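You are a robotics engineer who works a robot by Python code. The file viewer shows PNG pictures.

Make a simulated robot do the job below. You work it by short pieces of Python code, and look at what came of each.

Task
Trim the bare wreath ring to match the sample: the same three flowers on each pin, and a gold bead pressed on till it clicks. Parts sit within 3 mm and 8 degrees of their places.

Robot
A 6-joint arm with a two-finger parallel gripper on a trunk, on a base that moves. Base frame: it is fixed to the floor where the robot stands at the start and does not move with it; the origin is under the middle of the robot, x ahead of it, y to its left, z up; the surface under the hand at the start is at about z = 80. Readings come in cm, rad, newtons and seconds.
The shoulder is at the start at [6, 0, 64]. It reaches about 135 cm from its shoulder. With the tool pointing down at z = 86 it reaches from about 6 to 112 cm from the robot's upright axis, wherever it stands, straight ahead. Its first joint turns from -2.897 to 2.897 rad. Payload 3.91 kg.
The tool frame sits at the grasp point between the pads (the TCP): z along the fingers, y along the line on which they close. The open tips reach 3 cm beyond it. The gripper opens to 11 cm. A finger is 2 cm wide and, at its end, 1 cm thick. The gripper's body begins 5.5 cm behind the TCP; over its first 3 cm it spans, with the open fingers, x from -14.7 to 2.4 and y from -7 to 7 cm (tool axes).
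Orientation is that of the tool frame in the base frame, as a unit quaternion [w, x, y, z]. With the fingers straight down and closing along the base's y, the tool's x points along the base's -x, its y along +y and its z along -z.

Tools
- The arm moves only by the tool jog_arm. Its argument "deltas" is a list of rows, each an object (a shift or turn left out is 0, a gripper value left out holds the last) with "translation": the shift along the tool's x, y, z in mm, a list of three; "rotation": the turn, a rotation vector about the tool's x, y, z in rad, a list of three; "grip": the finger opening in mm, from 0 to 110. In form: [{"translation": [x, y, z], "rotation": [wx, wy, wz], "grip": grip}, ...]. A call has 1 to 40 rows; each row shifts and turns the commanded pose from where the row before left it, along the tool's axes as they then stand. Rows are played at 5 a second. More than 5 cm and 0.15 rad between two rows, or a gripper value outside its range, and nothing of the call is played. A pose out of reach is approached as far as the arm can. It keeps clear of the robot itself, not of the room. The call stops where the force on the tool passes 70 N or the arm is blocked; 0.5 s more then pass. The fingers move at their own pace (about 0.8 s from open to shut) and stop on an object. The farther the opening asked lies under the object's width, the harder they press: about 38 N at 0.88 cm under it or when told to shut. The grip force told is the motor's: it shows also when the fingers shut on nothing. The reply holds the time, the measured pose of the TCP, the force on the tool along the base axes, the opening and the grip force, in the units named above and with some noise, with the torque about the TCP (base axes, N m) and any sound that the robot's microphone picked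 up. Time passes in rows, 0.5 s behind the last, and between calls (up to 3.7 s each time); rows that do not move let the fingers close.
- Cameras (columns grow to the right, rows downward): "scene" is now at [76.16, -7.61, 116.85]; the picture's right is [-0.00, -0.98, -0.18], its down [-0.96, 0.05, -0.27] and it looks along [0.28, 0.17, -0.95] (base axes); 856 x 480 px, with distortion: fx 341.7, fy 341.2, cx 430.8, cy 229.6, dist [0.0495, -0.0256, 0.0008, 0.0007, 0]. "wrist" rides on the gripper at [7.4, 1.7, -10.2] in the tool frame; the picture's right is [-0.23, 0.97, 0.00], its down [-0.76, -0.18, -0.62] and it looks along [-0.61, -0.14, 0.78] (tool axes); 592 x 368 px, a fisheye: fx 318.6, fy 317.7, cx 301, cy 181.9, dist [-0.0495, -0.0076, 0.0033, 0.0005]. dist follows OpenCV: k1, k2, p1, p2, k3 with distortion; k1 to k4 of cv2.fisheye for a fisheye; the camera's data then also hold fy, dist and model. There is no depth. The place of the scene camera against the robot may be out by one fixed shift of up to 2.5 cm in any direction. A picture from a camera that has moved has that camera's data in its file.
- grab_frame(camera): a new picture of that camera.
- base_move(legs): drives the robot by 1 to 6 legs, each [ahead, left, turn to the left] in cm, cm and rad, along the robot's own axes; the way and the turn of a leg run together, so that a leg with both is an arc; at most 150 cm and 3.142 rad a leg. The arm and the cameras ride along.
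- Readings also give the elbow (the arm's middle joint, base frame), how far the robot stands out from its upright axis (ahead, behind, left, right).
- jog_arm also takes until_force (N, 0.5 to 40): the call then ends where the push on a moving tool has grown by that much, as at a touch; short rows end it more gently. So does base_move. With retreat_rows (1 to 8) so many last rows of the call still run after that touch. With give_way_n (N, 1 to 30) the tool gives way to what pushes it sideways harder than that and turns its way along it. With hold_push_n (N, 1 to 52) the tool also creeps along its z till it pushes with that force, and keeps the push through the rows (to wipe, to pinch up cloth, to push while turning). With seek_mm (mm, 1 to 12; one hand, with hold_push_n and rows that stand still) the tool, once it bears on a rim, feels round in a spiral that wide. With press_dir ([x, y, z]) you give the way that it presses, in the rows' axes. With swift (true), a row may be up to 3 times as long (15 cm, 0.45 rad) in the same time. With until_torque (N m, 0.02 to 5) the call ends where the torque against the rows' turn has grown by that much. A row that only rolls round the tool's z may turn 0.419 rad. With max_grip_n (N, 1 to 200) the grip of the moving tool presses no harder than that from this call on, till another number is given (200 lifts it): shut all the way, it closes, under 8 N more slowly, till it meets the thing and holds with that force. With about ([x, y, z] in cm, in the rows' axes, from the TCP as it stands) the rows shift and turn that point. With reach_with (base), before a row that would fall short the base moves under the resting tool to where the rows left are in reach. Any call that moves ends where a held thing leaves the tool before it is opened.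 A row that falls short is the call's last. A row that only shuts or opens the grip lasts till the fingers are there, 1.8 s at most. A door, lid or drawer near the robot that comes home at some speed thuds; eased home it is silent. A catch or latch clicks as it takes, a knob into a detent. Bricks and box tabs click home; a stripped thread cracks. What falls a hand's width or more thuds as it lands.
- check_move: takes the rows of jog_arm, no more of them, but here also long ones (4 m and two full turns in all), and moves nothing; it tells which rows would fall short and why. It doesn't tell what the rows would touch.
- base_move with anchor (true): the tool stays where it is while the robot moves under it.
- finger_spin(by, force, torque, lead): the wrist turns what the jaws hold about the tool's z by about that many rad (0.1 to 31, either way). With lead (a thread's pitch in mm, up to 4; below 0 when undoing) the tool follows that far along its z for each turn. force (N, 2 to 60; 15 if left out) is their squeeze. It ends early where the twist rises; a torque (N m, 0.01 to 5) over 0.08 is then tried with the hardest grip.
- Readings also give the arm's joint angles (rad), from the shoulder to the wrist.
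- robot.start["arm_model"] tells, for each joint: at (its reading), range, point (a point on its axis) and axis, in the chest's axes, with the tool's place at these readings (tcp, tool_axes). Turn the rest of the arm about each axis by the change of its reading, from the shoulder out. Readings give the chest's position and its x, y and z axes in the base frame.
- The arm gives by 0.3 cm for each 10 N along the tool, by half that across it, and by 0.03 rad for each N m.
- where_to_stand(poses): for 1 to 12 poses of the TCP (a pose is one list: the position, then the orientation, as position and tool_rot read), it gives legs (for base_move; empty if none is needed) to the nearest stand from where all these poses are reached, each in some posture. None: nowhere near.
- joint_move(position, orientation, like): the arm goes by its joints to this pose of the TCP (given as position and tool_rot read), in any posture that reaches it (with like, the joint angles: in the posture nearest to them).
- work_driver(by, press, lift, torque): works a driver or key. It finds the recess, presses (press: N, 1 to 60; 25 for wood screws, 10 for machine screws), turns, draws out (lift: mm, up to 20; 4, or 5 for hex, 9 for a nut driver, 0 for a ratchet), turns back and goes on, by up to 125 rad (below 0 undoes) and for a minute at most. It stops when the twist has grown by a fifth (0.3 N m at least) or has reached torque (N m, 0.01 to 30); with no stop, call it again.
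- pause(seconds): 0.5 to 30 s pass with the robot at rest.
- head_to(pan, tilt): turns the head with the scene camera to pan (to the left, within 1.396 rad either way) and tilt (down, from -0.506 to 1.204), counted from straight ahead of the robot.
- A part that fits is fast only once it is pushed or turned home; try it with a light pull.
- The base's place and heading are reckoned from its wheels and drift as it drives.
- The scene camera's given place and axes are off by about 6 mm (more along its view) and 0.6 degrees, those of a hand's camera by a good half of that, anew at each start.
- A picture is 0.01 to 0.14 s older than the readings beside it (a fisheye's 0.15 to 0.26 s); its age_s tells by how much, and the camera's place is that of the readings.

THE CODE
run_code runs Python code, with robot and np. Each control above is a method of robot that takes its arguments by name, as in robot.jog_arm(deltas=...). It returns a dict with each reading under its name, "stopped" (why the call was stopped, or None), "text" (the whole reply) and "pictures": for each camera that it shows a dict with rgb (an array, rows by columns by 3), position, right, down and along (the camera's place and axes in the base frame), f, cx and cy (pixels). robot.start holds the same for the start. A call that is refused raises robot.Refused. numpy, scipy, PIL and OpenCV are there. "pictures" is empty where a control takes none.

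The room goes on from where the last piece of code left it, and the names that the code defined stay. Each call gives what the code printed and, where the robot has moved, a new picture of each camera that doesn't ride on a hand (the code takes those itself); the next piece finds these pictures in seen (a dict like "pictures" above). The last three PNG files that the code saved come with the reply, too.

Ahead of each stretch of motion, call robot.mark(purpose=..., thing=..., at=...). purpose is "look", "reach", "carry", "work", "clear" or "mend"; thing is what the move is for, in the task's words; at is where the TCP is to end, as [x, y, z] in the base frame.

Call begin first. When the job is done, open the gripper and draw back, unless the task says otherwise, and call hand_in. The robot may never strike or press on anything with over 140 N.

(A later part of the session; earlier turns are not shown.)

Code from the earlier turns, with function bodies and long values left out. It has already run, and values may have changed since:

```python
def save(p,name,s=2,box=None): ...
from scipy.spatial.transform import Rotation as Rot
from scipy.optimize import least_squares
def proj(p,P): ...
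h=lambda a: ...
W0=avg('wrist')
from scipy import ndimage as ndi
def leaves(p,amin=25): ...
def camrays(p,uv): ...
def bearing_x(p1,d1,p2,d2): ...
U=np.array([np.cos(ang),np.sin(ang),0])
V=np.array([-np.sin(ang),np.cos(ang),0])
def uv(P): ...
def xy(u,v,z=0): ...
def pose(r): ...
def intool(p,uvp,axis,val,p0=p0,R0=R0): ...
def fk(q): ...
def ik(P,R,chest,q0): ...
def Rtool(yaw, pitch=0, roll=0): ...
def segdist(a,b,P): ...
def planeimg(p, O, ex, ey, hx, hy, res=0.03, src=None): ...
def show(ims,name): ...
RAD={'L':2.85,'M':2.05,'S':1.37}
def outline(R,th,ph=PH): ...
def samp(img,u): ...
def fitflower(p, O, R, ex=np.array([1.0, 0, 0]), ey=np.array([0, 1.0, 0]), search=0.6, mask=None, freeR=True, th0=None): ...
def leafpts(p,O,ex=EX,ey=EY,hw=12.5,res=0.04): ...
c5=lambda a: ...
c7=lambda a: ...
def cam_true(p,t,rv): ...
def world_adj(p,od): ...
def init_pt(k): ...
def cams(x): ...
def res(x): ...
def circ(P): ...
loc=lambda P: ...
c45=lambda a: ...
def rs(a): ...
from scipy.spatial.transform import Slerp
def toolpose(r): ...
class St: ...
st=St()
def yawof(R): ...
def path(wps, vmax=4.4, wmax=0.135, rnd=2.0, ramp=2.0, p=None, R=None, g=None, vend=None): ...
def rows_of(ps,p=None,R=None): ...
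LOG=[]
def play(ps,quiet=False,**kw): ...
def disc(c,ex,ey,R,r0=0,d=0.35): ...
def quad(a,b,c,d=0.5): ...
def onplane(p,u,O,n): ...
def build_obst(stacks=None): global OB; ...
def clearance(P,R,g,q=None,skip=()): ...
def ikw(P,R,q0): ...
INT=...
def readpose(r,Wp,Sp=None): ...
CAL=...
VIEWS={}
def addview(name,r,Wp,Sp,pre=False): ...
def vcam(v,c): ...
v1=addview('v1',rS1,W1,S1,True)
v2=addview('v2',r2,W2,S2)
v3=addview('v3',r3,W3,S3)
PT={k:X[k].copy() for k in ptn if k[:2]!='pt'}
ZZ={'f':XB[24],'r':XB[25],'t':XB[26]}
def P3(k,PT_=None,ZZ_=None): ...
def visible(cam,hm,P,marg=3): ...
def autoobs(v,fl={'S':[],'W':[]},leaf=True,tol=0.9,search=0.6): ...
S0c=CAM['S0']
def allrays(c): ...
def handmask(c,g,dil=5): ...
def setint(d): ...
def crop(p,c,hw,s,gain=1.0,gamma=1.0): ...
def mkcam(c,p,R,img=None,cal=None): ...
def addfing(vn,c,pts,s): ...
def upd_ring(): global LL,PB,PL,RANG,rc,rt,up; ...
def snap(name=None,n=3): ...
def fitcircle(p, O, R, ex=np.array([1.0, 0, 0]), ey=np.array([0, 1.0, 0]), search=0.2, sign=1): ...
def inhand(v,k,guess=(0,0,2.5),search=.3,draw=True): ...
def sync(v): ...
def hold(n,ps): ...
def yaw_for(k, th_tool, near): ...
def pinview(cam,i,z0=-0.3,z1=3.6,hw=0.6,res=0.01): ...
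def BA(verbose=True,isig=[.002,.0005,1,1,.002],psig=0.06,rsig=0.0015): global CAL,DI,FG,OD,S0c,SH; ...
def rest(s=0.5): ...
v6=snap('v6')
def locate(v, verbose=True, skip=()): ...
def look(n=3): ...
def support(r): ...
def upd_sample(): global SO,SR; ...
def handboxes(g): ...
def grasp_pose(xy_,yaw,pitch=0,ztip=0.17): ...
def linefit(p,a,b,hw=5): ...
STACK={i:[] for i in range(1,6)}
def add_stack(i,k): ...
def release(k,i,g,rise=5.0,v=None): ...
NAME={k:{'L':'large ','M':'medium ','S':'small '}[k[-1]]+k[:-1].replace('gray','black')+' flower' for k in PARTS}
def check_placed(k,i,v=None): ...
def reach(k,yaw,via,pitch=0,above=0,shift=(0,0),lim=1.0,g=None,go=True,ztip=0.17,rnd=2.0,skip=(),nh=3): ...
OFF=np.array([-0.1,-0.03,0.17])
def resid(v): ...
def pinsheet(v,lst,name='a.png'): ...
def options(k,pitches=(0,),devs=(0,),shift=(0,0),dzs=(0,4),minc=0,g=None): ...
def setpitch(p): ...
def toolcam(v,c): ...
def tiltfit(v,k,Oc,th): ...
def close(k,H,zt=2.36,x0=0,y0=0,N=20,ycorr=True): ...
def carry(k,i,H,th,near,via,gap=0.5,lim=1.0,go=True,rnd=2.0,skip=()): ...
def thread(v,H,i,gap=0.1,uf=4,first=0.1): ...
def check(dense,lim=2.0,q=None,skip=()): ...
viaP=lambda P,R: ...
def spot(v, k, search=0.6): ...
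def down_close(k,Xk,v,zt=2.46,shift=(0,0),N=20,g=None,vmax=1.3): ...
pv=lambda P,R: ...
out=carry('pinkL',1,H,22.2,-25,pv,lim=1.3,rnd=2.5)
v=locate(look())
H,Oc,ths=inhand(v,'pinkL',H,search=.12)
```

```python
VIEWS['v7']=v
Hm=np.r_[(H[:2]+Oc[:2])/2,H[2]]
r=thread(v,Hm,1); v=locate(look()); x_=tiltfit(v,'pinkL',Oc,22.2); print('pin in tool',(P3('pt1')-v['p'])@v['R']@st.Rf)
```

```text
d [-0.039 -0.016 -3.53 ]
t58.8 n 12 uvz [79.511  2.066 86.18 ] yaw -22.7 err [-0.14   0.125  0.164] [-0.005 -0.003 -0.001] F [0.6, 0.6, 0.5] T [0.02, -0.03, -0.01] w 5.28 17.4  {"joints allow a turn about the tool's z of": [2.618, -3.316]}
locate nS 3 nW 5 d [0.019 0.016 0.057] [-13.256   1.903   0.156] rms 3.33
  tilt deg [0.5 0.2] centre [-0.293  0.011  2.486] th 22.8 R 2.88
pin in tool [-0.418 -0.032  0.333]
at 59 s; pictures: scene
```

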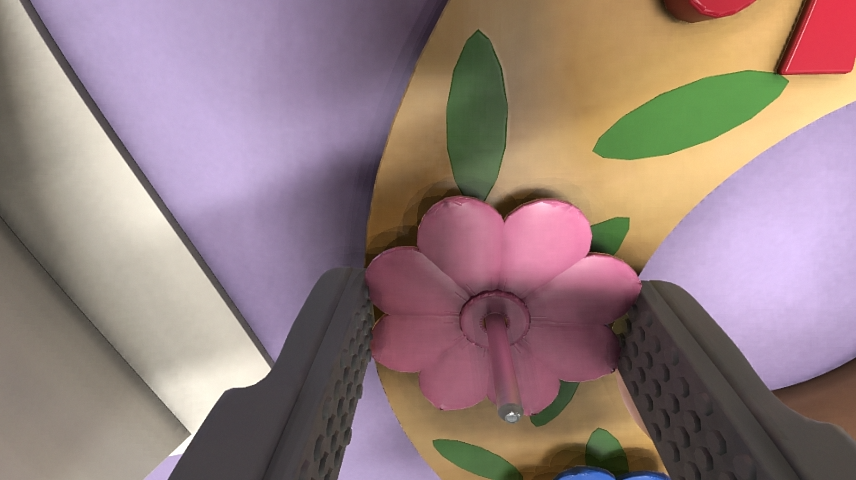

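```python
r=release('pinkL',1,66); check_placed('pinkL',1)
setpitch(0)
viaP=lambda P,R:[(xy(90,-1,96),Rtool(-60)),(xy(99.3,4,98),Rtool(-85)),(xy(99.6,38,97),Rtool(-85)),(P+[0,0,9],R)]
v=reach('whiteL',-75.7,viaP,above=2.5,lim=1.5,rnd=3,nh=5)
if v: Xk,ths=spot(v,'whiteL'); save(v['W'],'w.png',2)
```

```text
t60.5 n 5 uvz [79.514  1.944 91.05 ] yaw -22.7 err [-0.16   0.005  0.034] [-0.005 -0.003 -0.001] F [0.9, 0.1, 0.2] T [-0.01, -0.01, 0.01] w 6.58 0.0  {"joints allow a turn about the tool's z of": [2.618, -3.316]}
pinkL on pin 1 offset [-0.116  0.052] angle err -0.2 R 2.84
clear: cam/board 1.5@6, headup/wall 1.9@70, headlow/wall 2.3@70 | n 78 joint margin 0.45
at 61 s; pictures: scene
```

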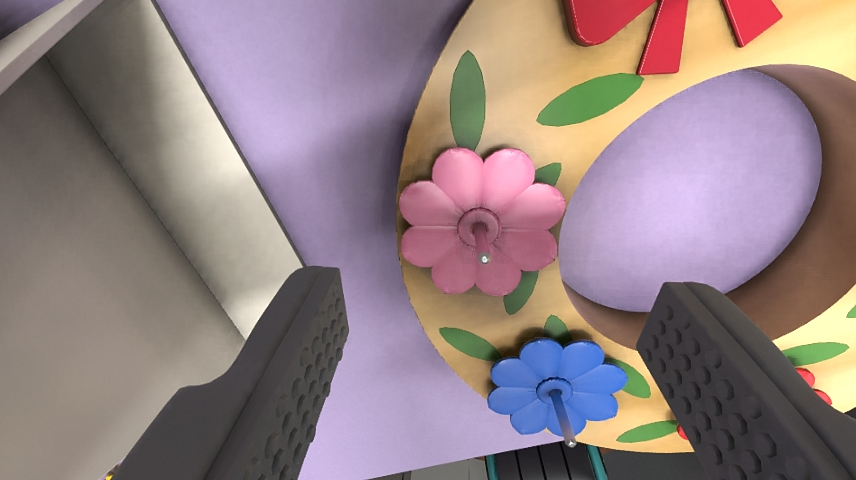

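```python
viaP=lambda P,R:[(xy(90,-2.5,96),Rtool(-50)),(xy(99.0,3,98),Rtool(-85)),(xy(99.6,38,97),Rtool(-85)),(P+[0,0,9],R)]
v=reach('whiteL',-75.7,viaP,above=2.5,lim=1.5,rnd=3,nh=5)
if v: Xk,ths=spot(v,'whiteL'); save(v['W'],'w.png',2); print(support(st.r))
```

```text
clear: headup/wall 1.9@71, headlow/wall 2.3@71, cam/board 2.5@5 | n 79 joint margin 0.45
t66.3 n 26 uvz [99.009 43.839 85.55 ] yaw -75.8 err [-0.35   0.028  0.   ] [-0.003 -0.    -0.002] F [-0.1, 0.1, -0.4] T [-0.01, 0.01, 0.0] w 6.58 0.1  {'mean force': [0.23, 0.29, -0.16], "joints allow a turn about the tool's z of": [1.047, -4.712]}
whiteL at [99.283 43.867 80.743] moved [0.025 0.034 0.076] [array([0., 0.]), array([ 0., -0.])] [(np.float64(26.1), np.float64(2.89), np.float64(8.6)), (np.float64(26.3), np.float64(2.88), np.float64(10.1))]
(87.3, 6.47, 6.58)
at 66 s; pictures: scene, w.png
```

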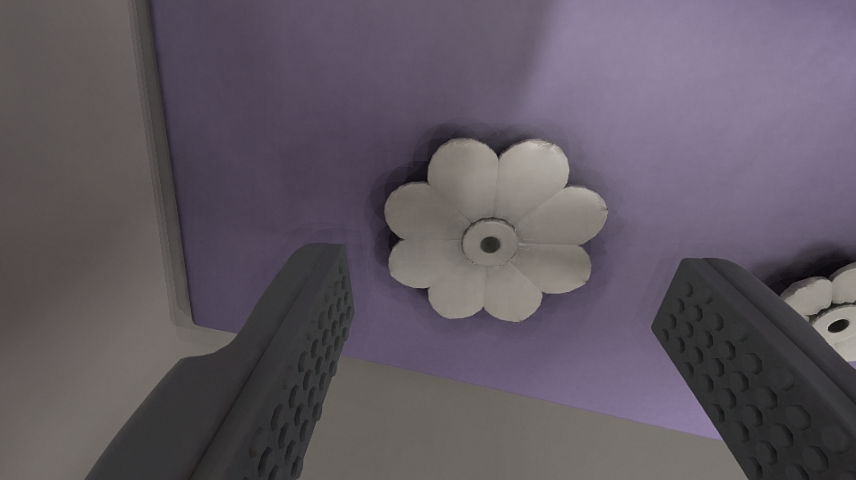

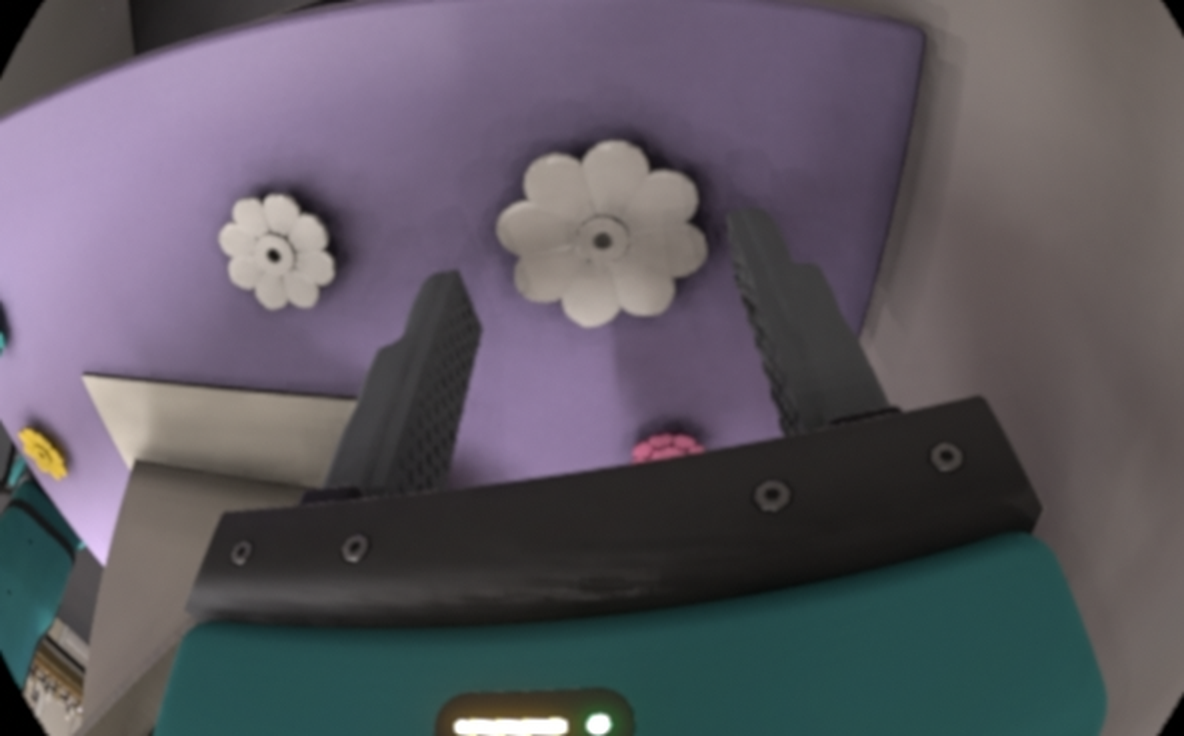

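```python
Wp=v['W']
show(np.vstack([np.hstack([crop(Wp,(495,225),54,4,1,.5),crop(Wp,(115,280),54,4,1,.5),crop(Wp,(530,315),54,4,1,.6),crop(W0,(500,225),54,4,1,.5)])]),'a.png')
tc=mkcam('W',np.zeros(3),np.eye(3))
def sym(a,b):
    f=lambda x:np.r_[proj(tc,[x[0],x[1],x[2]])[0]-a,proj(tc,[x[0],-x[1],x[2]])[0]-b]
    o=least_squares(f,[2,5,-6]); return o.x,o.fun.round(1)
print('screws',sym(h((946,457)),h((241,552))),sym(h((772,495)),h((355,547))))
print('rail low',sym(h((980,396)),h((222,515)))); print('rail high',sym(h((1043,508)),h((186,610)))); print('teal',sym(h((1045,537)),h((196,625))))
print([support(r) for r in LOG[7:]])
```

```text
screws (array([ 2.312,  4.599, -6.397]), array([-0. , -0.1,  0. ,  0.2])) (array([ 2.3  ,  2.526, -6.38 ]), array([-0. , -0.2,  0. ,  0.2]))
rail low (array([ 2.29 ,  5.444, -5.602]), array([ 0.1,  0.4, -0. , -0.6]))
rail high (array([ 2.165,  5.566, -7.361]), array([ 0.1,  0.2,  0. , -0.3]))
teal (array([ 1.792,  5.658, -7.486]), array([-0.5, -1.5, -0.3,  2.1]))
[(124.1, 8.14, 6.57), (140.2, 9.45, 6.57), (140.1, 9.48, 5.29), (124.7, 8.35, 5.29), (124.7, 8.24, 5.29), (124.7, 8.29, 6.59), (128.5, 8.68, 6.59), (128.5, 8.64, 5.29), (124.2, 8.22, 5.29), (124.2, 8.3, 5.29), (124.2, 8.33, 6.56), (12.1, 10.5, 6.56), (12.1, 10.58, 5.28), (34.4, 10.23, 5.28), (34.4, 10.23, 5.28), (34.4, 10.35, 6.58), (87.3, 6.47, 6.58)]
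at 66 s; pictures: a.png
```

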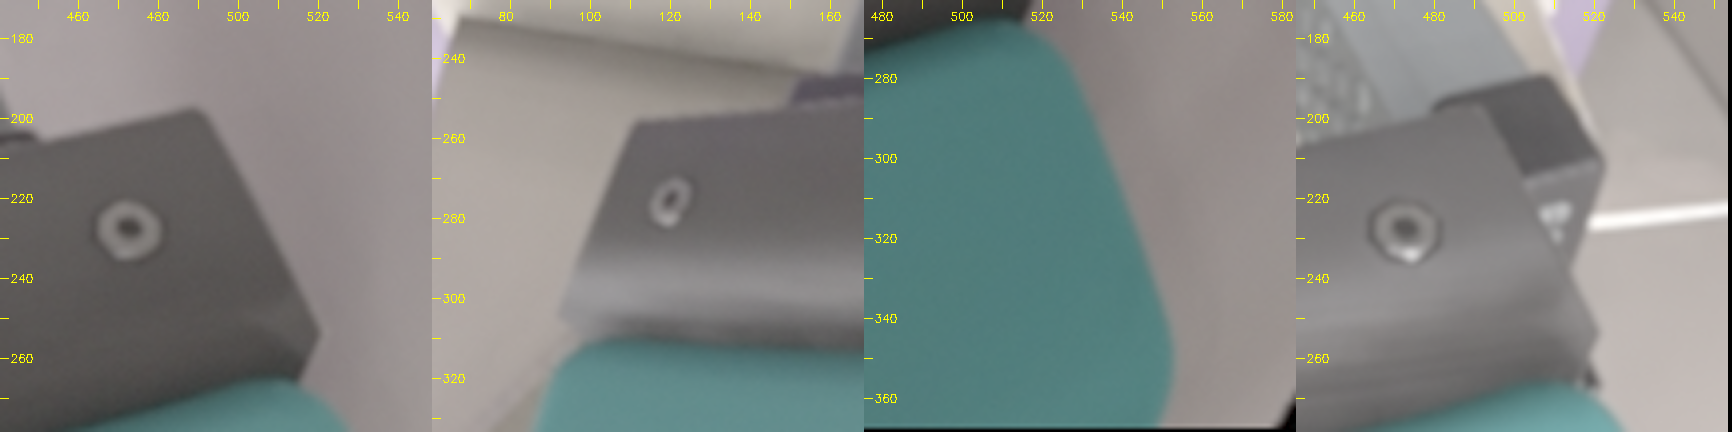

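```python
def handboxes(g):
    w=g/20
    return {'finger+':([-1,w,-1],[1,w+1.1,3]),'finger-':([-1,-w-1.1,-1],[1,-w,3]),'froot+':([-1.2,w,-7],[1.2,w+1.7,-1]),'froot-':([-1.2,-w-1.7,-7],[1.2,-w,-1]),
     'rail':([-2.35,-5.6,-7.5],[2.35,5.6,-5.55]),'body':([-2.4,-6.1,-13],[2.4,6.1,-7.5]),'wrist':([-4.5,-4.5,-25],[4.5,4.5,-13]),'cam':([2.4,-0.3,-13],[9.3,3.8,-9.2]),
     'headlow':([-7,-4.8,-8],[-2,5.8,-2.7]),'headup':([-7.5,-5.2,-16.5],[-2,5.8,-8]),'neck':([-11,-3.7,-17],[-2,3.7,-8])}
H,Oc,ths=down_close('whiteL',Xk,v)
assert 5.0<st.r['grip_width']<5.6 and abs(H[2]-2.33)<.25
pv=lambda P,R:[(st.p+[0,0,11],None),(xy(99.6,36,98),Rtool(-86)),(xy(99.3,3,97.5),Rtool(-86)),(xy(84,-8,94),Rtool(-70)),(P+[0,0,2.2]+1*U,R)]
out=carry('whiteL',4,H,np.mean([t[0] for t in ths]),-70,pv,lim=0.8,rnd=3)
if out: v,H,Oc=out
```

```text
d [ 0.136 -0.005 -2.306]
t68.5 n 5 uvz [99.43  43.716 83.39 ] yaw -75.8 err [-0.096 -0.167  0.146] [-0.004  0.001 -0.002] F [-0.3, 0.6, 0.0] T [0.0, 0.04, 0.0] w 5.25 17.6  {'mean force': [0.16, 0.11, -0.04], "joints allow a turn about the tool's z of": [1.047, -4.712]}
whiteL hole [0.206 0.003 2.538] [array([-0.1, -0. ]), array([-0.1,  0. ])] outline [0.211 0.009 2.633] [array([0.2, 0. ]), array([ 0.1, -0. ])] [(np.float64(21.6), np.float64(2.88)), (np.float64(21.8), np.float64(2.87))]
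  tilt deg [-0.5  0.5] centre [0.206 0.015 2.639] th 21.6 R 2.87
yaw -68.2
clear: headup/wall 0.9@10, headlow/wall 1.1@10, body/wall 1.9@11, neck/wall 2.1@9, finger-/pins 2.3@86, rail/wall 2.4@10, forearm/board 2.5@0 | n 89 joint margin 0.42
held part clear 2.4 pins
t74.1 n 25 uvz [ 71.657 -13.329  89.96 ] yaw -68.2 err [-0.213 -0.119  0.272] [0.003 0.    0.001] F [0.7, -0.1, -0.3] T [-0.04, 0.0, 0.0] w 5.25 16.9  {'mean force': [-0.03, 0.0, 0.08], "joints allow a turn about the tool's z of": [2.269, -3.665]}
locate nS 5 nW 1 d [-0.028  0.08  -0.055] [-0.969  0.971 -2.216] rms 1.76
whiteL hole [ 0.204 -0.012  2.554] [array([-0., -0.]), array([-0.,  0.])] outline [0.204 0.01  2.647] [array([-0.1, -0. ]), array([-0.1,  0. ])] [(np.float64(20.9), np.float64(2.91)), (np.float64(21.8), np.float64(2.88))]
  tilt deg [0.2 0.7] centre [0.194 0.021 2.646] th 21.1 R 2.89
pin in tool [0.24  0.117 3.866]
at 74 s; pictures: scene
```

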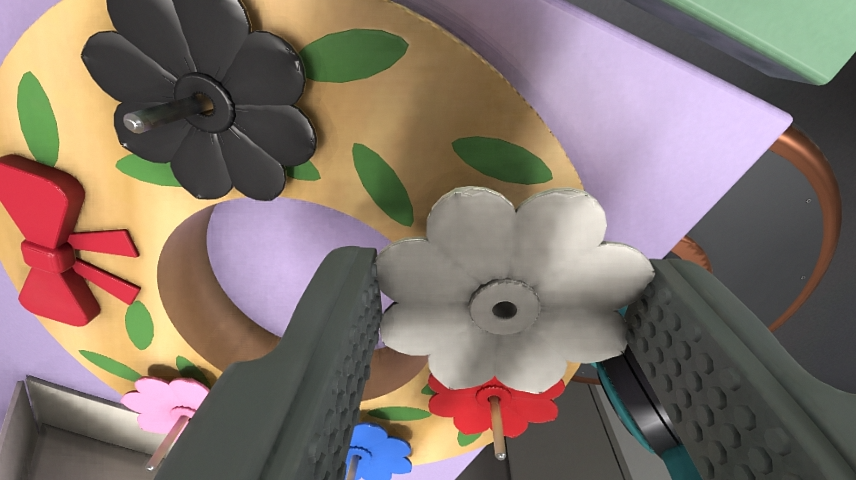

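```python
rest(.5); v=locate(look())
# leaf shapes from the overview pictures
def leafshape(cam,k):
    im,XX,YY=planeimg(cam,P3(k),np.array([1.,0,0]),np.array([0,1.,0]),1.9,1.9,.03); g=(im[...,1]-im[...,0])/(im.sum(2)/3+10)
    lab,n=ndi.label((g>0.08)&(im[...,1]>im[...,2]+8)); c=lab[lab.shape[0]//2,lab.shape[1]//2]
    if c==0: return None
    m=lab==c; w,E=np.linalg.eigh(np.cov(XX[m],YY[m])); return np.arctan2(E[1,1],E[0,1])%np.pi,2*np.sqrt(w[1]),2*np.sqrt(w[0]),m.sum()*9e-4/(4*np.pi*np.sqrt(w[0]*w[1]))
LK=[k for k in PT if k[:4]=='leaf']; LSH={}
for k in LK:
    L=[s for s in [leafshape(c,k) for c in (S0c,vcam(v2,'S'),vcam(v3,'S'),vcam(v6,'S'),vcam(v1,'S'))] if s is not None and s[3]>.995 and s[1]>1.4]
    LSH[k]=np.angle(np.mean([np.exp(2j*s[0]) for s in L]))/2; print(k,len(L),round(np.degrees(LSH[k]),1),np.round(np.mean([s[1:3] for s in L],0),2),end='; ')
def edgepts():
    t=np.radians(np.r_[np.arange(12,170,13),np.arange(192,350,13)]); P=[];N=[]
    for k in LK:
        a=LSH[k]; E=np.array([[np.cos(a),np.sin(a),0],[-np.sin(a),np.cos(a),0]]); n=np.c_[np.cos(t)/1.5,np.sin(t)/.54]; n/=np.linalg.norm(n,axis=1,keepdims=True)
        P.append(P3(k)+np.c_[1.5*np.cos(t),.54*np.sin(t)]@E); N.append(n@E)
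    return np.vstack(P),np.vstack(N),np.repeat(np.arange(len(LK)),len(t))
def locate2(v,verbose=True,cams='SW'):
    P,N,ID=edgepts(); s=np.linspace(-.3,.3,31); x=np.r_[v['p']-v['p0'],Rot.from_matrix(v['R']@v['R0'].T).as_rotvec(),0,0]
    hms={c:handmask(c,v['g']) for c in cams}
    for it in range(2):
        ob=[]
        for c in cams:
            cam=vcam(v,c); ok=visible(cam,hms[c],P+.3*N)&visible(cam,hms[c],P-.3*N); I=np.nonzero(ok)[0]
            if not len(I): continue
            Q=(P[I,None]+s[None,:,None]*N[I,None]); col=samp(cam['f32'],proj(cam,Q.reshape(-1,3))).reshape(len(I),len(s),3)
            ci=col[:,:4].mean(1);co=col[:,-4:].mean(1); gi=(ci[:,1]-ci[:,0])/(ci.mean(1)+10); go=(co[:,1]-co[:,0])/(co.mean(1)+10); bo=co[:,2]/(co[:,1]+1)
            good=(gi>.07)&(ci[:,1]>ci[:,2]+8)&(go<.03)&(go>-.5)&(bo>.35)&(bo<.86)&(co[:,0]>ci[:,0]+25)&(co[:,1]>ci[:,1])
            fr=(col[...,0]-ci[:,:1])/(co[:,:1]-ci[:,:1]+1e-6); e=.3-np.trapezoid(np.clip(fr,0,1),s,axis=1); good&=(np.abs(e)<.2)&(fr.max(1)<1.3)&(fr.min(1)>-.3)
            I=I[good];e=e[good]; Xe=P[I]+e[:,None]*N[I]; dist=np.linalg.norm(Xe-cam['position'],axis=1)
            if len(I): ob.append((c,I,camrays(INT[c],proj(cam,Xe)),np.hypot(0.025,dist*(0.0012 if c=='S' else 0.003))))
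        def f(x):
            p=v['p0']+x[:3];R=Rot.from_rotvec(x[3:6]).as_matrix()@v['R0']; out=[x[:3]/0.08,x[3:6]/0.0015,x[6:]/.03]
            for c,I,d,sg in ob:
                cam=mkcam(c,p,R); dw=d@(R@CAL[c][1]).T; Xw=cam['position']+dw*((ZZ['r']-cam['position'][2])/dw[:,2])[:,None]; out.append((((Xw-P[I])*N[I]).sum(1)-x[6+(c=='W')])/sg)
            return np.concatenate(out)
        o=least_squares(f,x,loss='soft_l1',x_scale=[.1,.1,.1,.002,.002,.002,.03,.03]); x=o.x; v['p']=v['p0']+x[:3]; v['R']=Rot.from_rotvec(x[3:6]).as_matrix()@v['R0']
    if verbose: print('locate2',[(c,len(I),len(set(ID[I]))) for c,I,d,sg in ob],'d',x[:3],x[3:6]*1000,x[6:],'rms %.2f'%np.std(o.fun))
    return v
print(); print('pin in tool',(P3('pt4')-v['p'])@v['R'])
for cams in ('S','W','SW'):
    locate2(v,cams=cams); print('pin in tool',(P3('pt4')-v['p'])@v['R'])
H,Oc,ths=inhand(v,'whiteL',H,search=.12); pinsheet(v,[('S',5),('S',3),('S',1),('W',5),('W',3)])
```

```text
t 74.6 [ 71.682 -13.192  89.7  ] err [-0.163  0.011  0.012] [0.003 0.    0.001] [-0.54, 0.3, 0.09] [0.4, -0.2, 0.1] 5.25
locate nS 5 nW 1 d [-0.039  0.06   0.033] [-1.216  1.201 -2.398] rms 1.65
leaf0 3 -30.8 [1.48 0.53]; leaf1 4 78.9 [1.46 0.54]; leaf10 3 -14.1 [1.47 0.53]; leaf11 3 -49.4 [1.5  0.57]; leaf12 3 14.9 [1.48 0.54]; leaf13 1 56.0 [1.49 0.54]; leaf14 4 -78.2 [1.5  0.56]; leaf15 4 43.4 [1.49 0.54]; leaf16 5 72.7 [1.49 0.56]; leaf17 1 -7.4 [1.5  0.56]; leaf18 2 -36.2 [1.5  0.56]; leaf19 2 85.6 [1.45 0.54]; leaf2 3 -1.6 [1.46 0.52]; leaf20 2 -65.7 [1.51 0.55]; leaf3 4 9.0 [1.5  0.56]; leaf4 3 -72.0 [1.47 0.53]; leaf5 2 50.2 [1.5  0.55]; leaf6 3 -43.2 [1.46 0.53]; leaf7 4 -20.1 [1.51 0.55]; leaf8 3 27.3 [1.45 0.52]; leaf9 2 21.3 [1.5  0.55]; 
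pin in tool [0.175 0.078 3.857]
locate2 [('S', 177, 11)] d [-0.064  0.049  0.037] [-1.169  0.74  -2.583] [0.016 0.   ] rms 0.62
pin in tool [0.181 0.102 3.861]
locate2 [('W', 96, 8)] d [-0.032  0.018  0.03 ] [-0.077 -0.186 -0.774] [-0.    -0.003] rms 0.31
pin in tool [0.214 0.073 3.854]
locate2 [('S', 178, 11), ('W', 96, 8)] d [-0.054  0.047  0.04 ] [-1.213  1.039 -2.307] [ 0.015 -0.001] rms 0.57
pin in tool [0.185 0.094 3.863]
whiteL hole [ 0.199 -0.005  2.551] [array([-0.2, -0. ]), array([-0.1,  0. ])] outline [0.204 0.008 2.647] [array([-0.1, -0. ]), array([-0.,  0.])] [(np.float64(20.8), np.float64(2.91)), (np.float64(21.9), np.float64(2.88))]
at 75 s; pictures: scene, a.png
```

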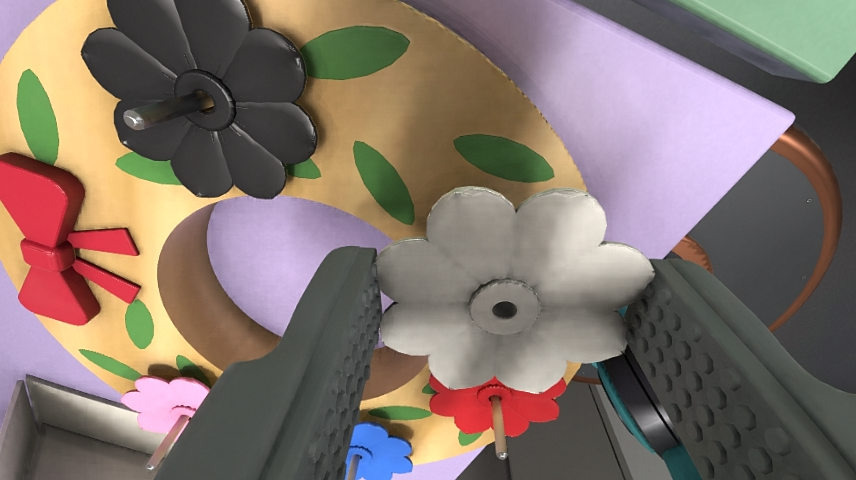

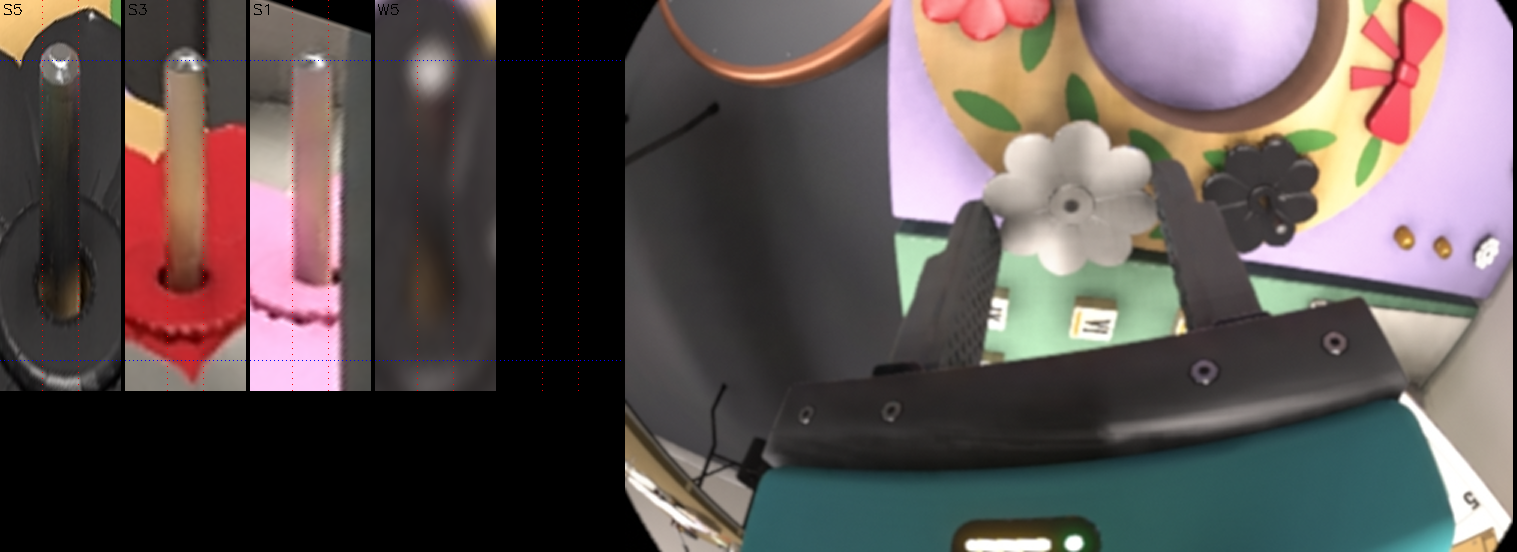

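```python
def locate(v,verbose=True): return locate2(v,verbose)
Hm=np.r_[(H[:2]+Oc[:2])/2,H[2]]
r=thread(v,Hm,4); v=look(); x_=tiltfit(v,'whiteL',Oc,21.5)
for k in ('purpleM','yellowM','tealM'): options(k,minc=1)
```

```text
d [ 0.093  0.002 -3.385]
t76.2 n 12 uvz [ 71.742 -13.19   89.38 ] yaw -68.2 err [0. 0. 0.] [0. 0. 0.] F [0.2, -1.6, 0.2] T [-0.02, 0.01, -0.01] w 5.25 17.4 stopped in row 6: the force on the tool changed by as much as was asked; the commanded pose now lies on the row's line, as far along as the tool got {"joints allow a turn about the tool's z of": [2.269, -3.665], 'stopped in row 6': "the force on the tool changed by as much as was asked; the commanded pose now lies on the row's line, as far along as the tool got"}
  tilt deg [0.1 0.6] centre [0.204 0.008 2.653] th 21.4 R 2.88
purpleM [68.3 21.4] -172/0:2.2 cam/board | -127/0:3.2 wrist/board | -82/0:1.5 headlow/support | 98/0:4.2 wrist/board | 143/0:2.0 cam/support
yellowM [67.5 32.4] -157/0:1.2 cam/support | -112/0:4.1 body/support | -67/0:2.8 headup/board | 68/0:3.7 headup/board | 113/0:4.1 rail/support | 158/0:3.9 cam/support
tealM [68.6 41.5] -149/0:4.5 wrist/board | -104/0:4.5 headlow/support | -59/0:1.3 neck/board | 31/0:3.7 headup/board | 76/0:6.1 wrist/board | 121/0:4.5 wrist/board | 166/0:3.6 cam/board
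at 76 s; pictures: scene
```

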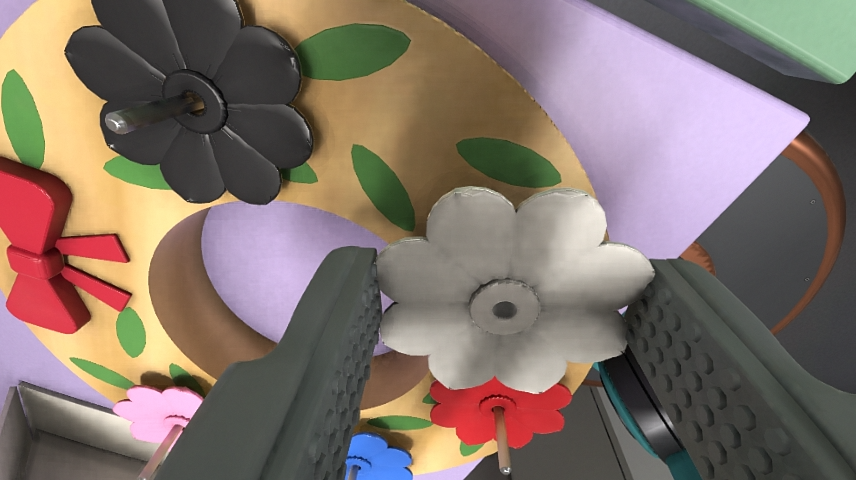

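```python
prev=xy(71.682,-13.192,89.7)-np.array([-0.163,0.011,0.012]); st.p=np.r_[prev[:2]+[0.093,0.002],st.mp[2]-0.1]; st.R=Rtool(yaw_for('whiteL',21.7,-70))
def play(ps,quiet=False,**kw):
    p_start=st.p.copy(); r=robot.jog_arm(deltas=rows_of(ps),**kw); LOG.append(r)
    st.mp,st.mR=toolpose(r); st.q=np.array(r['joint angles']); st.r=r
    if r['stopped']:
        import re; m=re.search(r'row (\d+)',r['stopped']); n=min(int(m.group(1)),len(ps)) if m else len(ps)
        L=np.array([p_start]+[p[0] for p in ps[:n]]); D=np.vstack([np.linspace(L[i],L[i+1],40) for i in range(len(L)-1)])
        st.p=D[np.linalg.norm(D-(st.mp-OFF*[1,1,.5]),axis=1).argmin()].copy(); st.R=ps[n-1][1]; st.g=ps[n-1][2]
    else: st.p,st.R,st.g=np.array(ps[-1][0]),ps[-1][1],ps[-1][2]
    if not quiet:
        extra={k:v for k,v in r.items() if k not in ('pictures','text','stopped','time','position','tool_rot','contact_force','ft_torque','grip_width','grasp_force','joint angles','elbow','robot x, y, heading','stands out','chest position','chest axes','head pan, tilt') and not k.startswith(('joints allow','stopped in'))}
        print('t%.1f'%r['time'],'n',len(ps),'uvz',uv(st.mp),'yaw %.1f'%yawof(st.mR),'err',st.mp-st.p,Rot.from_matrix(st.mR@st.R.T).as_rotvec(),'F',r['contact_force'],'T',r['ft_torque'],'w',r['grip_width'],r['grasp_force'],r['stopped'] or '',extra or '')
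    return r
rest(.5); v=look()
for cams in ('S','W','SW'):
    locate2(v,cams=cams); print('pin in tool',(P3('pt4')-v['p'])@v['R'])
H,Oc,ths=inhand(v,'whiteL',H,search=.12); x_=tiltfit(v,'whiteL',Oc,21.5)
show([crop(v['S'],(505,310),40,6,1,.7),crop(v['W'],(297,137),24,10,1,.7)],'a.png')
```

```text
t 76.7 [ 71.737 -13.161  89.42 ] err [-0.196  0.029  0.14 ] [0.003 0.    0.001] [-0.35, -0.37, 0.73] [-0.5, 0.4, -0.4] 5.25
locate2 [('S', 167, 10)] d [-0.035  0.036 -0.024] [-1.251  0.658 -1.17 ] [0.016 0.   ] rms 0.63
pin in tool [0.104 0.024 3.43 ]
locate2 [('W', 95, 8)] d [-0.038  0.028 -0.023] [-0.008  0.094 -0.376] [ 0.    -0.006] rms 0.32
pin in tool [0.107 0.027 3.431]
locate2 [('S', 167, 10), ('W', 94, 8)] d [-0.036  0.036 -0.024] [-1.279  0.635 -1.239] [ 0.016 -0.006] rms 0.53
pin in tool [0.104 0.026 3.43 ]
whiteL hole [ 0.194 -0.009  2.549] [array([-0.1, -0. ]), array([-0.,  0.])] outline [0.205 0.011 2.649] [array([-0.1, -0. ]), array([-0.1,  0. ])] [(np.float64(21.1), np.float64(2.9)), (np.float64(21.8), np.float64(2.88))]
  tilt deg [0.1 0.6] centre [0.198 0.01  2.65 ] th 21.3 R 2.89
at 77 s; pictures: scene, a.png
```

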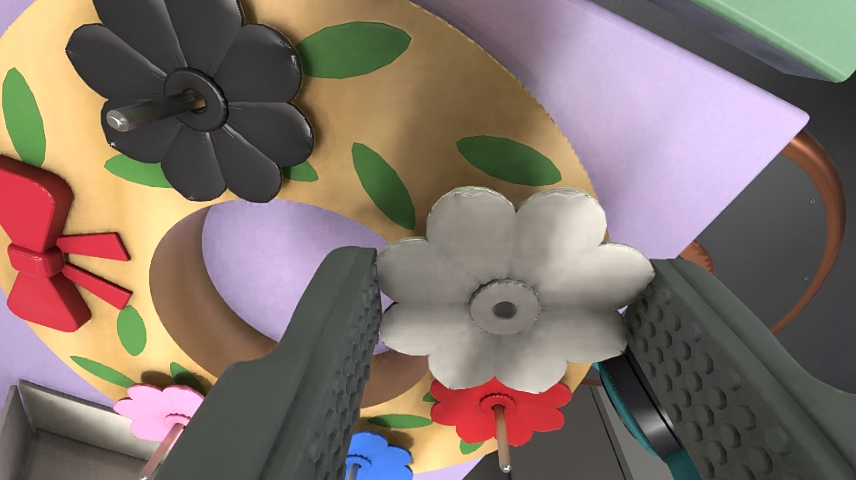

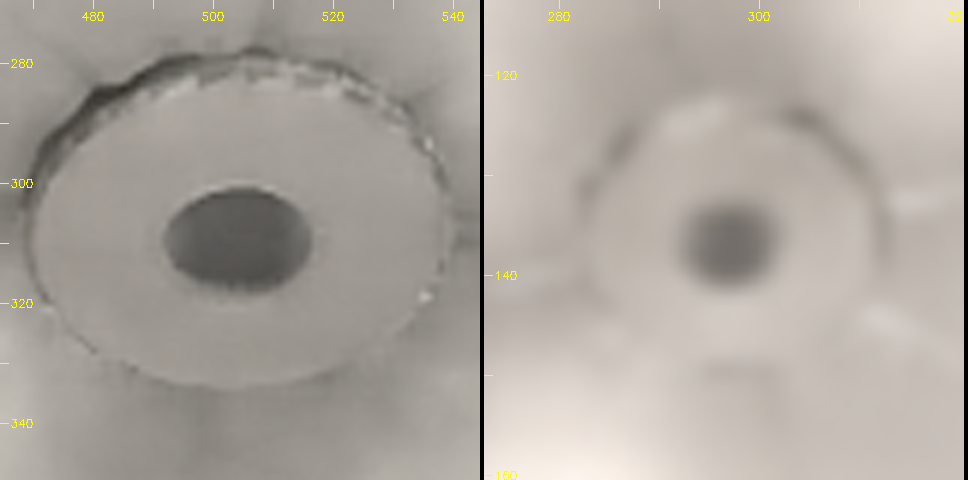

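```python
Hm=np.r_[(H[:2]+Oc[:2])/2,H[2]]
robot.mark(purpose='carry',thing='large white flower to its pin',at=[float(v['p'][0]),float(v['p'][1]),86.4])
r=thread(v,Hm,4,uf=7,first=0.0); v=look(); x_=tiltfit(v,'whiteL',Oc,21.5)
```

```text
d [ 0.043 -0.09  -2.954]
t79.2 n 11 uvz [ 71.741 -13.181  86.47 ] yaw -68.2 err [-0.239  0.099  0.144] [0.003 0.    0.001] F [0.3, -0.3, -0.2] T [0.0, 0.0, 0.0] w 5.25 17.4  
  tilt deg [0.1 0.3] centre [0.197 0.009 2.643] th 21.6 R 2.88
at 79 s; pictures: scene
```

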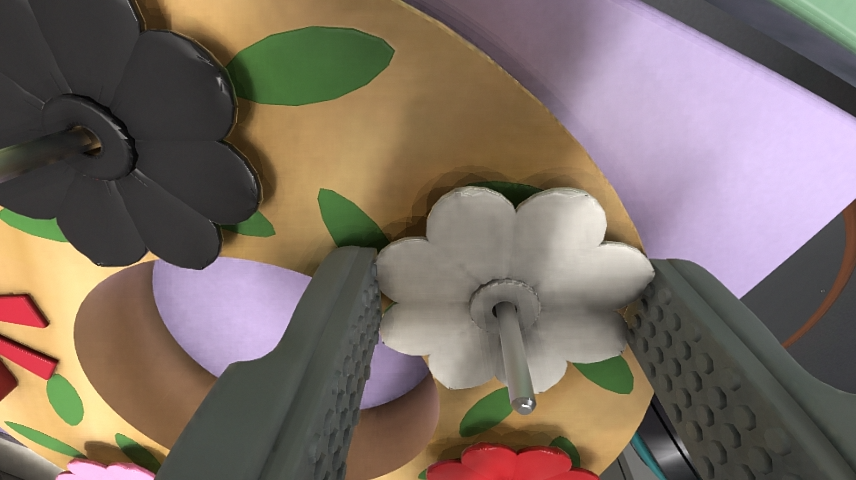

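```python
def path(wps,vmax=4.4,wmax=0.135,rnd=2.0,ramp=2.0,p=None,R=None,g=None,slow=None):
    p=st.p if p is None else p; R=st.R if R is None else R; g=st.g if g is None else g
    Q=[np.r_[p,0,g]]; Rs=[R]
    for i,(P,Rn,gn) in enumerate(wps):
        Rs.append(Rs[-1] if Rn is None else Rn); Q.append(np.r_[P,i+1,Q[-1][4] if gn is None else gn])
    Q=np.array(Q); sl=Slerp(np.arange(len(Rs)),Rot.from_matrix(np.array(Rs))); D=[Q[0]]
    for i in range(len(Q)-1):
        a=Rot.from_matrix(Rs[i+1]@Rs[i].T).magnitude(); n=max(2,int(np.hypot(np.linalg.norm(Q[i+1,:3]-Q[i,:3]),a*15)/0.05))
        D+=list(np.linspace(Q[i],Q[i+1],n+1)[1:])
    D=np.array(D)
    if rnd>0 and len(wps)>1:
        k=min(int(3*rnd/0.05),len(D)-1); Pd=np.vstack([2*D[0]-D[1:k+1][::-1],D,2*D[-1]-D[-k-1:-1][::-1]])
        D=ndi.gaussian_filter1d(Pd,k/3.01,axis=0,truncate=3)[k:-k]; D[0]=Q[0];D[-1]=Q[-1]
    RR=sl(np.clip(D[:,3],0,len(Rs)-1)); dl=np.linalg.norm(np.diff(D[:,:3],axis=0),axis=1); vm=vmax
    if slow: vm=np.minimum(vmax,slow[0]+slow[1]*np.cumsum(dl[::-1])[::-1])
    ds=np.maximum(dl/vm,(RR[1:]*RR[:-1].inv()).magnitude()/wmax)+1e-9
    s=np.r_[0,np.cumsum(ds)]; n=max(1,int(np.ceil(s[-1])))
    while True:
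        w=np.minimum(1,(np.arange(n)+.7)/ramp)
        if not slow: w=np.minimum(w,(n-np.arange(n)-.3)/ramp)
        if w.sum()>=s[-1]: break
        n+=1
    t=np.cumsum(w)/w.sum()*s[-1]; E=np.array([np.interp(t,s,D[:,j]) for j in range(5)]).T
    return [(e[:3],Rr,e[4]) for e,Rr in zip(E,sl(np.clip(E[:,3],0,len(Rs)-1)).as_matrix())],[(d[:3],Rr,d[4]) for d,Rr in zip(D[::20],RR[::20].as_matrix())]+[(Q[-1,:3],Rs[-1],Q[-1,4])]
OFF=np.array([-0.16,0.02,0.14])
def reach(k,yaw,via,pitch=0,above=0,shift=(0,0),lim=1.0,g=None,go=True,ztip=0.17,rnd=2.0,skip=(),nh=3,slow=(.5,.45)):
    g=g or RAD[k[-1]]*19+12; setpitch(pitch)
    P,R=grasp_pose(PT[k]+shift[0]*U[:2]+shift[1]*V[:2],yaw,pitch,ztip); st.G=P.copy()
    wps=[(a-OFF,b,g) for a,b in via(P,R)]+[(P+[0,0,above]-OFF,R,g)]
    ps,dn=path(wps,rnd=rnd,slow=slow); d,q=check([(a+OFF,b,c) for a,b,c in dn]+([(P,R,g)] if above else []),2.5,skip=skip)
    if d>lim and go:
        robot.mark(purpose='reach',thing=NAME[k],at=[float(a) for a in P])
        play(hold(nh,ps)); return look()
def carry(k,i,H,th,near,via,gap=0.5,lim=1.0,go=True,rnd=2.0,skip=()):
    y=yaw_for(k,th,near); R=Rtool(y,st.pitch); n=len(STACK[i])
    Pt=np.r_[PT['pb%d'%i],ZZ['t']+0.1+gap]-R@st.Rf@np.array([H[0],H[1],H[2]+0.8])
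    wps=[(a-OFF,b,None) for a,b in via(Pt,R)]+[(Pt-OFF,R,None)]
    ps,dn=path(wps,rnd=rnd,slow=(.35,.4)); print('yaw %.1f'%y); d,q=check([(a+OFF,b,st.r['grip_width']*10) for a,b,c in dn],2.5,skip=skip)
    m=(9,'')
    for a,b,c in dn[1:-1]:
        if np.linalg.norm(a+OFF-Pt)<2: continue
        b=b@st.Rf; pts=a+OFF+b@np.array([H[0],H[1],H[2]+.8]); pts=np.vstack([disc(pts-b[:,2]*.7,b[:,0],b[:,1],RAD[k[-1]],d=.8),pts[None]]); m=min([m]+[(T.query(pts)[0].min(),n_) for n_,(_,T) in OB.items()])
    print('held part clear %.1f %s'%m)
    if d>lim and m[0]>0.8 and go:
        robot.mark(purpose='carry',thing=NAME[k]+' to its pin',at=[float(Pt[0]),float(Pt[1]),float(Pt[2]-gap-3.1+0.8*n)])
        play(hold(3,ps)); v=locate(look()); H2,Oc,ths=inhand(v,k,H,search=.12); st.tilt=tiltfit(v,k,Oc,ths[0][0]); print('pin in tool',(P3('pt%d'%i)-v['p'])@v['R']@st.Rf); return v,H2,Oc
r=release('whiteL',4,66,rise=4.5); check_placed('whiteL',4)
v=reach('purpleM',-82.2,lambda P,R:[(xy(67.5,4,91.5),R),(P+[0,0,7]-.5*U,R)])
if v: H,Oc,ths=inhand(v,'purpleM',(0,0,2.4),search=.35)
```

```text
t81.0 n 5 uvz [ 71.851 -13.333  90.91 ] yaw -68.2 err [-0.159 -0.071  0.084] [0.003 0.003 0.001] F [-0.4, -0.4, -0.1] T [-0.01, 0.0, 0.01] w 6.58 0.0  
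whiteL on pin 4 offset [0.03  0.057] angle err 0.1 R 2.87
clear: headlow/support 1.5@43, finger-/pins 2.2@8, finger+/pins 2.2@14 | n 44 joint margin 0.24
t84.2 n 16 uvz [68.136 21.244 83.07 ] yaw -82.2 err [-0.325 -0.066 -0.01 ] [0. 0. 0.] F [0.2, 0.1, 0.3] T [-0.01, 0.01, -0.01] w 5.15 0.0  {'mean force': [0.13, -0.18, 0.19]}
purpleM hole [0.001 0.114 2.283] [array([0., 0.]), array([ 0., -0.])] outline [-0.007  0.127  2.389] [array([-0.1, -0. ]), array([-0.,  0.])] [(np.float64(22.0), np.float64(2.1)), (np.float64(22.0), np.float64(2.06))]
at 84 s; pictures: scene
```

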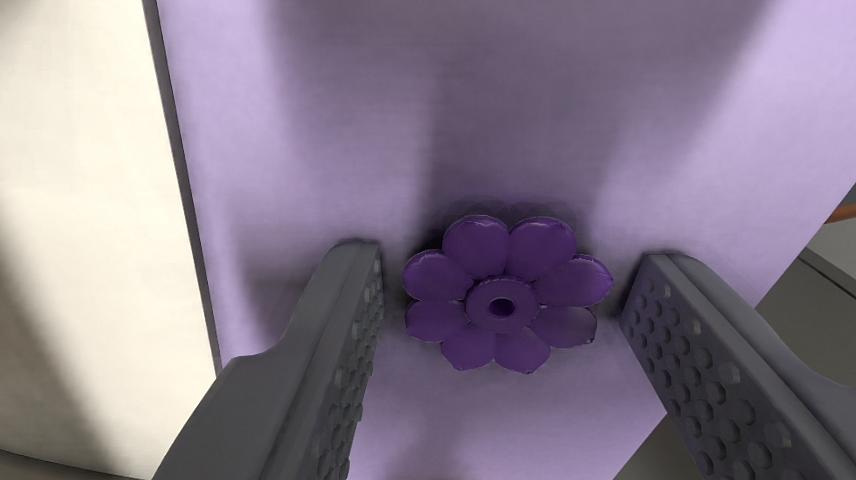

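```python
def close(k,H,zt=2.36,x0=0,y0=0,N=20,tol=(.2,.35,.13)):
    tgt=st.Rf.T@np.array([x0,y0,zt]); d=H-tgt; need=(np.abs(d)>tol).any(); d[2]=np.clip(d[2],-.15,.2); d[:2]*=0.75
    P=st.p+st.R@st.Rf@d if need else st.p
    r=play(([(P,st.R,st.g)] if need else [])+[(P,st.R,0)],max_grip_n=N); v=look()
    H,Oc,ths=inhand(v,k,tgt if need else np.r_[H[0],0,H[2]],search=.25); st.tilt=tiltfit(v,k,Oc,ths[0][0]); st.th=np.mean([ths[0][0],ths[1][0],np.degrees(st.tilt[5])]); return H,Oc,ths
H,Oc,ths=close('purpleM',H)
assert 3.5<st.r['grip_width']<4.2 and abs(H[2]-2.36)<.25
out=carry('purpleM',4,H,st.th,-85,lambda P,R:[(st.p+[0,0,9]-.7*U,None),(xy(68,3,92.3),R),(P+[0,0,2.8],R)])
if out: v,H,Oc=out
```

```text
t85.3 n 1 uvz [68.245 21.366 83.14 ] yaw -82.3 err [-0.195  0.034  0.06 ] [ 0.     0.003 -0.001] F [-0.5, 0.4, 0.0] T [-0.02, 0.02, 0.01] w 3.83 17.2  {'mean force': [0.12, 0.17, 0.19]}
purpleM hole [0.007 0.001 2.287] [array([-0.4, -0. ]), array([-0.1,  0.1])] outline [0.029 0.012 2.38 ] [array([-0.6, -0.1]), array([-0.2,  0.1])] [(np.float64(22.2), np.float64(2.07)), (np.float64(22.1), np.float64(2.04))]
  tilt deg [-0.1  0.2] centre [0.027 0.008 2.375] th 22.2 R 2.06
yaw -90.2
clear: headlow/support 1.5@0, finger+/pins 2.0@47, finger-/pins 2.0@47 | n 48 joint margin 0.24
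held part clear 3.0 pins
t89.0 n 18 uvz [ 71.613 -13.154  89.54 ] yaw -90.2 err [-0.244 -0.085  0.072] [-0.004  0.005  0.001] F [-0.2, 0.1, 0.5] T [0.0, 0.02, -0.01] w 3.83 17.5  {'mean force': [-0.01, -0.2, -0.06]}
locate2 [('S', 102, 10), ('W', 93, 7)] d [-0.044  0.115 -0.019] [-0.731  0.63  -2.557] [ 0.018 -0.005] rms 0.72
purpleM hole [0.019 0.025 2.249] [array([-0.2, -0. ]), array([-0.1,  0. ])] outline [0.026 0.007 2.41 ] [array([0.2, 0. ]), array([ 0.1, -0. ])] [(np.float64(22.1), np.float64(2.08)), (np.float64(22.8), np.float64(2.07))]
  tilt deg [-0.   0.7] centre [0.019 0.01  2.416] th 22.3 R 2.09
pin in tool [-0.011  0.087  3.605]
at 89 s; pictures: scene
```

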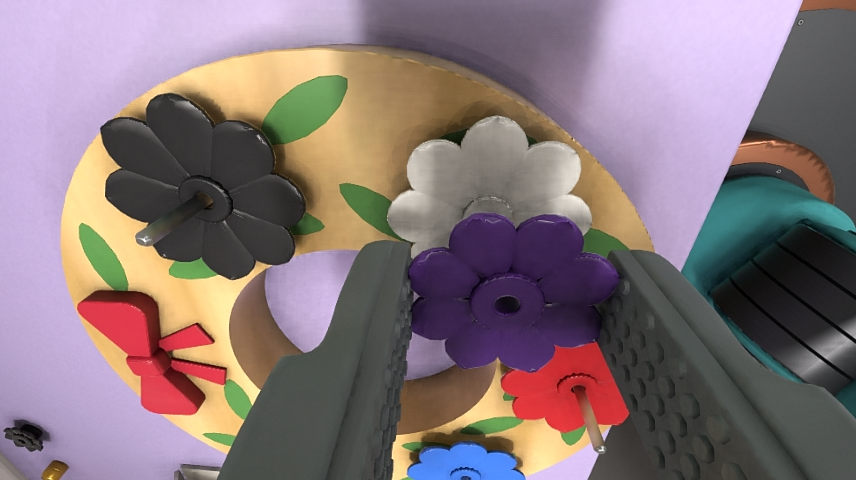

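```python
def put(k,i,v,H,Oc,uf=7):
    Hm=np.r_[(H[:2]+Oc[:2])/2,(H[2]+Oc[2]-.12)/2]; r=thread(v,Hm,i,uf=uf); v=look(); x_=tiltfit(v,k,Oc,st.th)
    return (not r['stopped']) and np.abs(np.degrees(x_[3:5])).max()<4 and abs(x_[2]-Oc[2])<.12
ok=put('purpleM',4,v,H,Oc); print(ok)
```

```text
d [ 0.061 -0.048 -2.608]
t91.2 n 10 uvz [ 71.788 -13.11   87.04 ] yaw -90.2 err [-0.125 -0.027  0.18 ] [-0.001  0.004  0.001] F [-0.6, 1.3, -0.3] T [0.03, 0.0, -0.02] w 3.83 16.9  
  tilt deg [-0.9  0.8] centre [ 0.025 -0.001  2.406] th 22.9 R 2.09
True
at 91 s; pictures: scene
```

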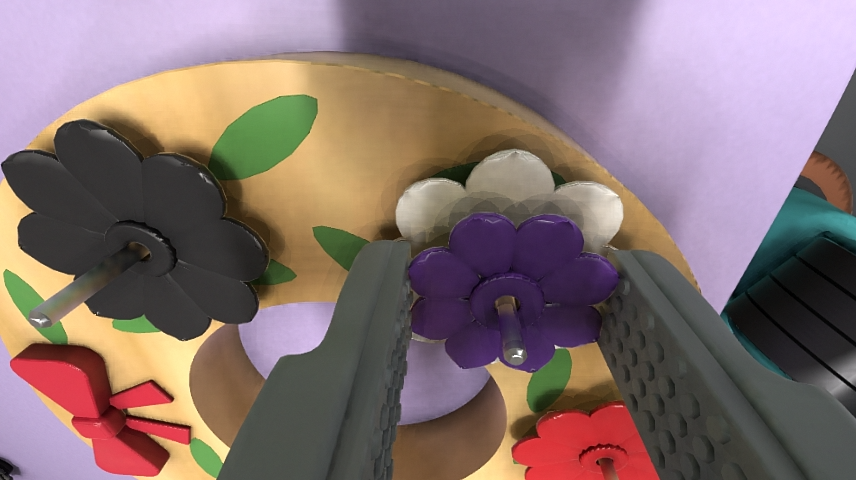

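```python
r=release('purpleM',4,51,rise=4); check_placed('purpleM',4)
v=reach('yellowM',-67.2,lambda P,R:[(xy(67,4,91.8),Rtool(-80)),(P+[0,0,7]-.7*U,R)])
if v: H,Oc,ths=inhand(v,'yellowM',(0,0,2.35),search=.35)
```

```text
t92.8 n 4 uvz [ 71.856 -13.25   90.85 ] yaw -90.2 err [-0.085 -0.177 -0.01 ] [-0.001  0.004  0.001] F [0.0, -1.0, 0.8] T [0.01, 0.0, 0.0] w 5.14 0.0  
purpleM on pin 4 offset [-0.015  0.013] angle err -0.3 R 2.11
clear: finger-/pins 2.2@7, finger+/pins 2.5@14 | n 55 joint margin 0.31
t96.7 n 19 uvz [67.326 32.43  83.14 ] yaw -67.3 err [-0.331  0.116  0.06 ] [-0.003 -0.    -0.001] F [-0.4, -0.1, -0.2] T [-0.03, -0.02, 0.01] w 5.14 0.1  {'mean force': [0.04, -0.01, -0.16]}
yellowM hole [-0.082  0.108  2.344] [array([-0.4, -0.1]), array([-0.2,  0.1])] outline [-0.075  0.122  2.458] [array([-0.3, -0. ]), array([-0.1,  0. ])] [(np.float64(22.1), np.float64(2.1)), (np.float64(21.9), np.float64(2.08))]
at 97 s; pictures: scene
```

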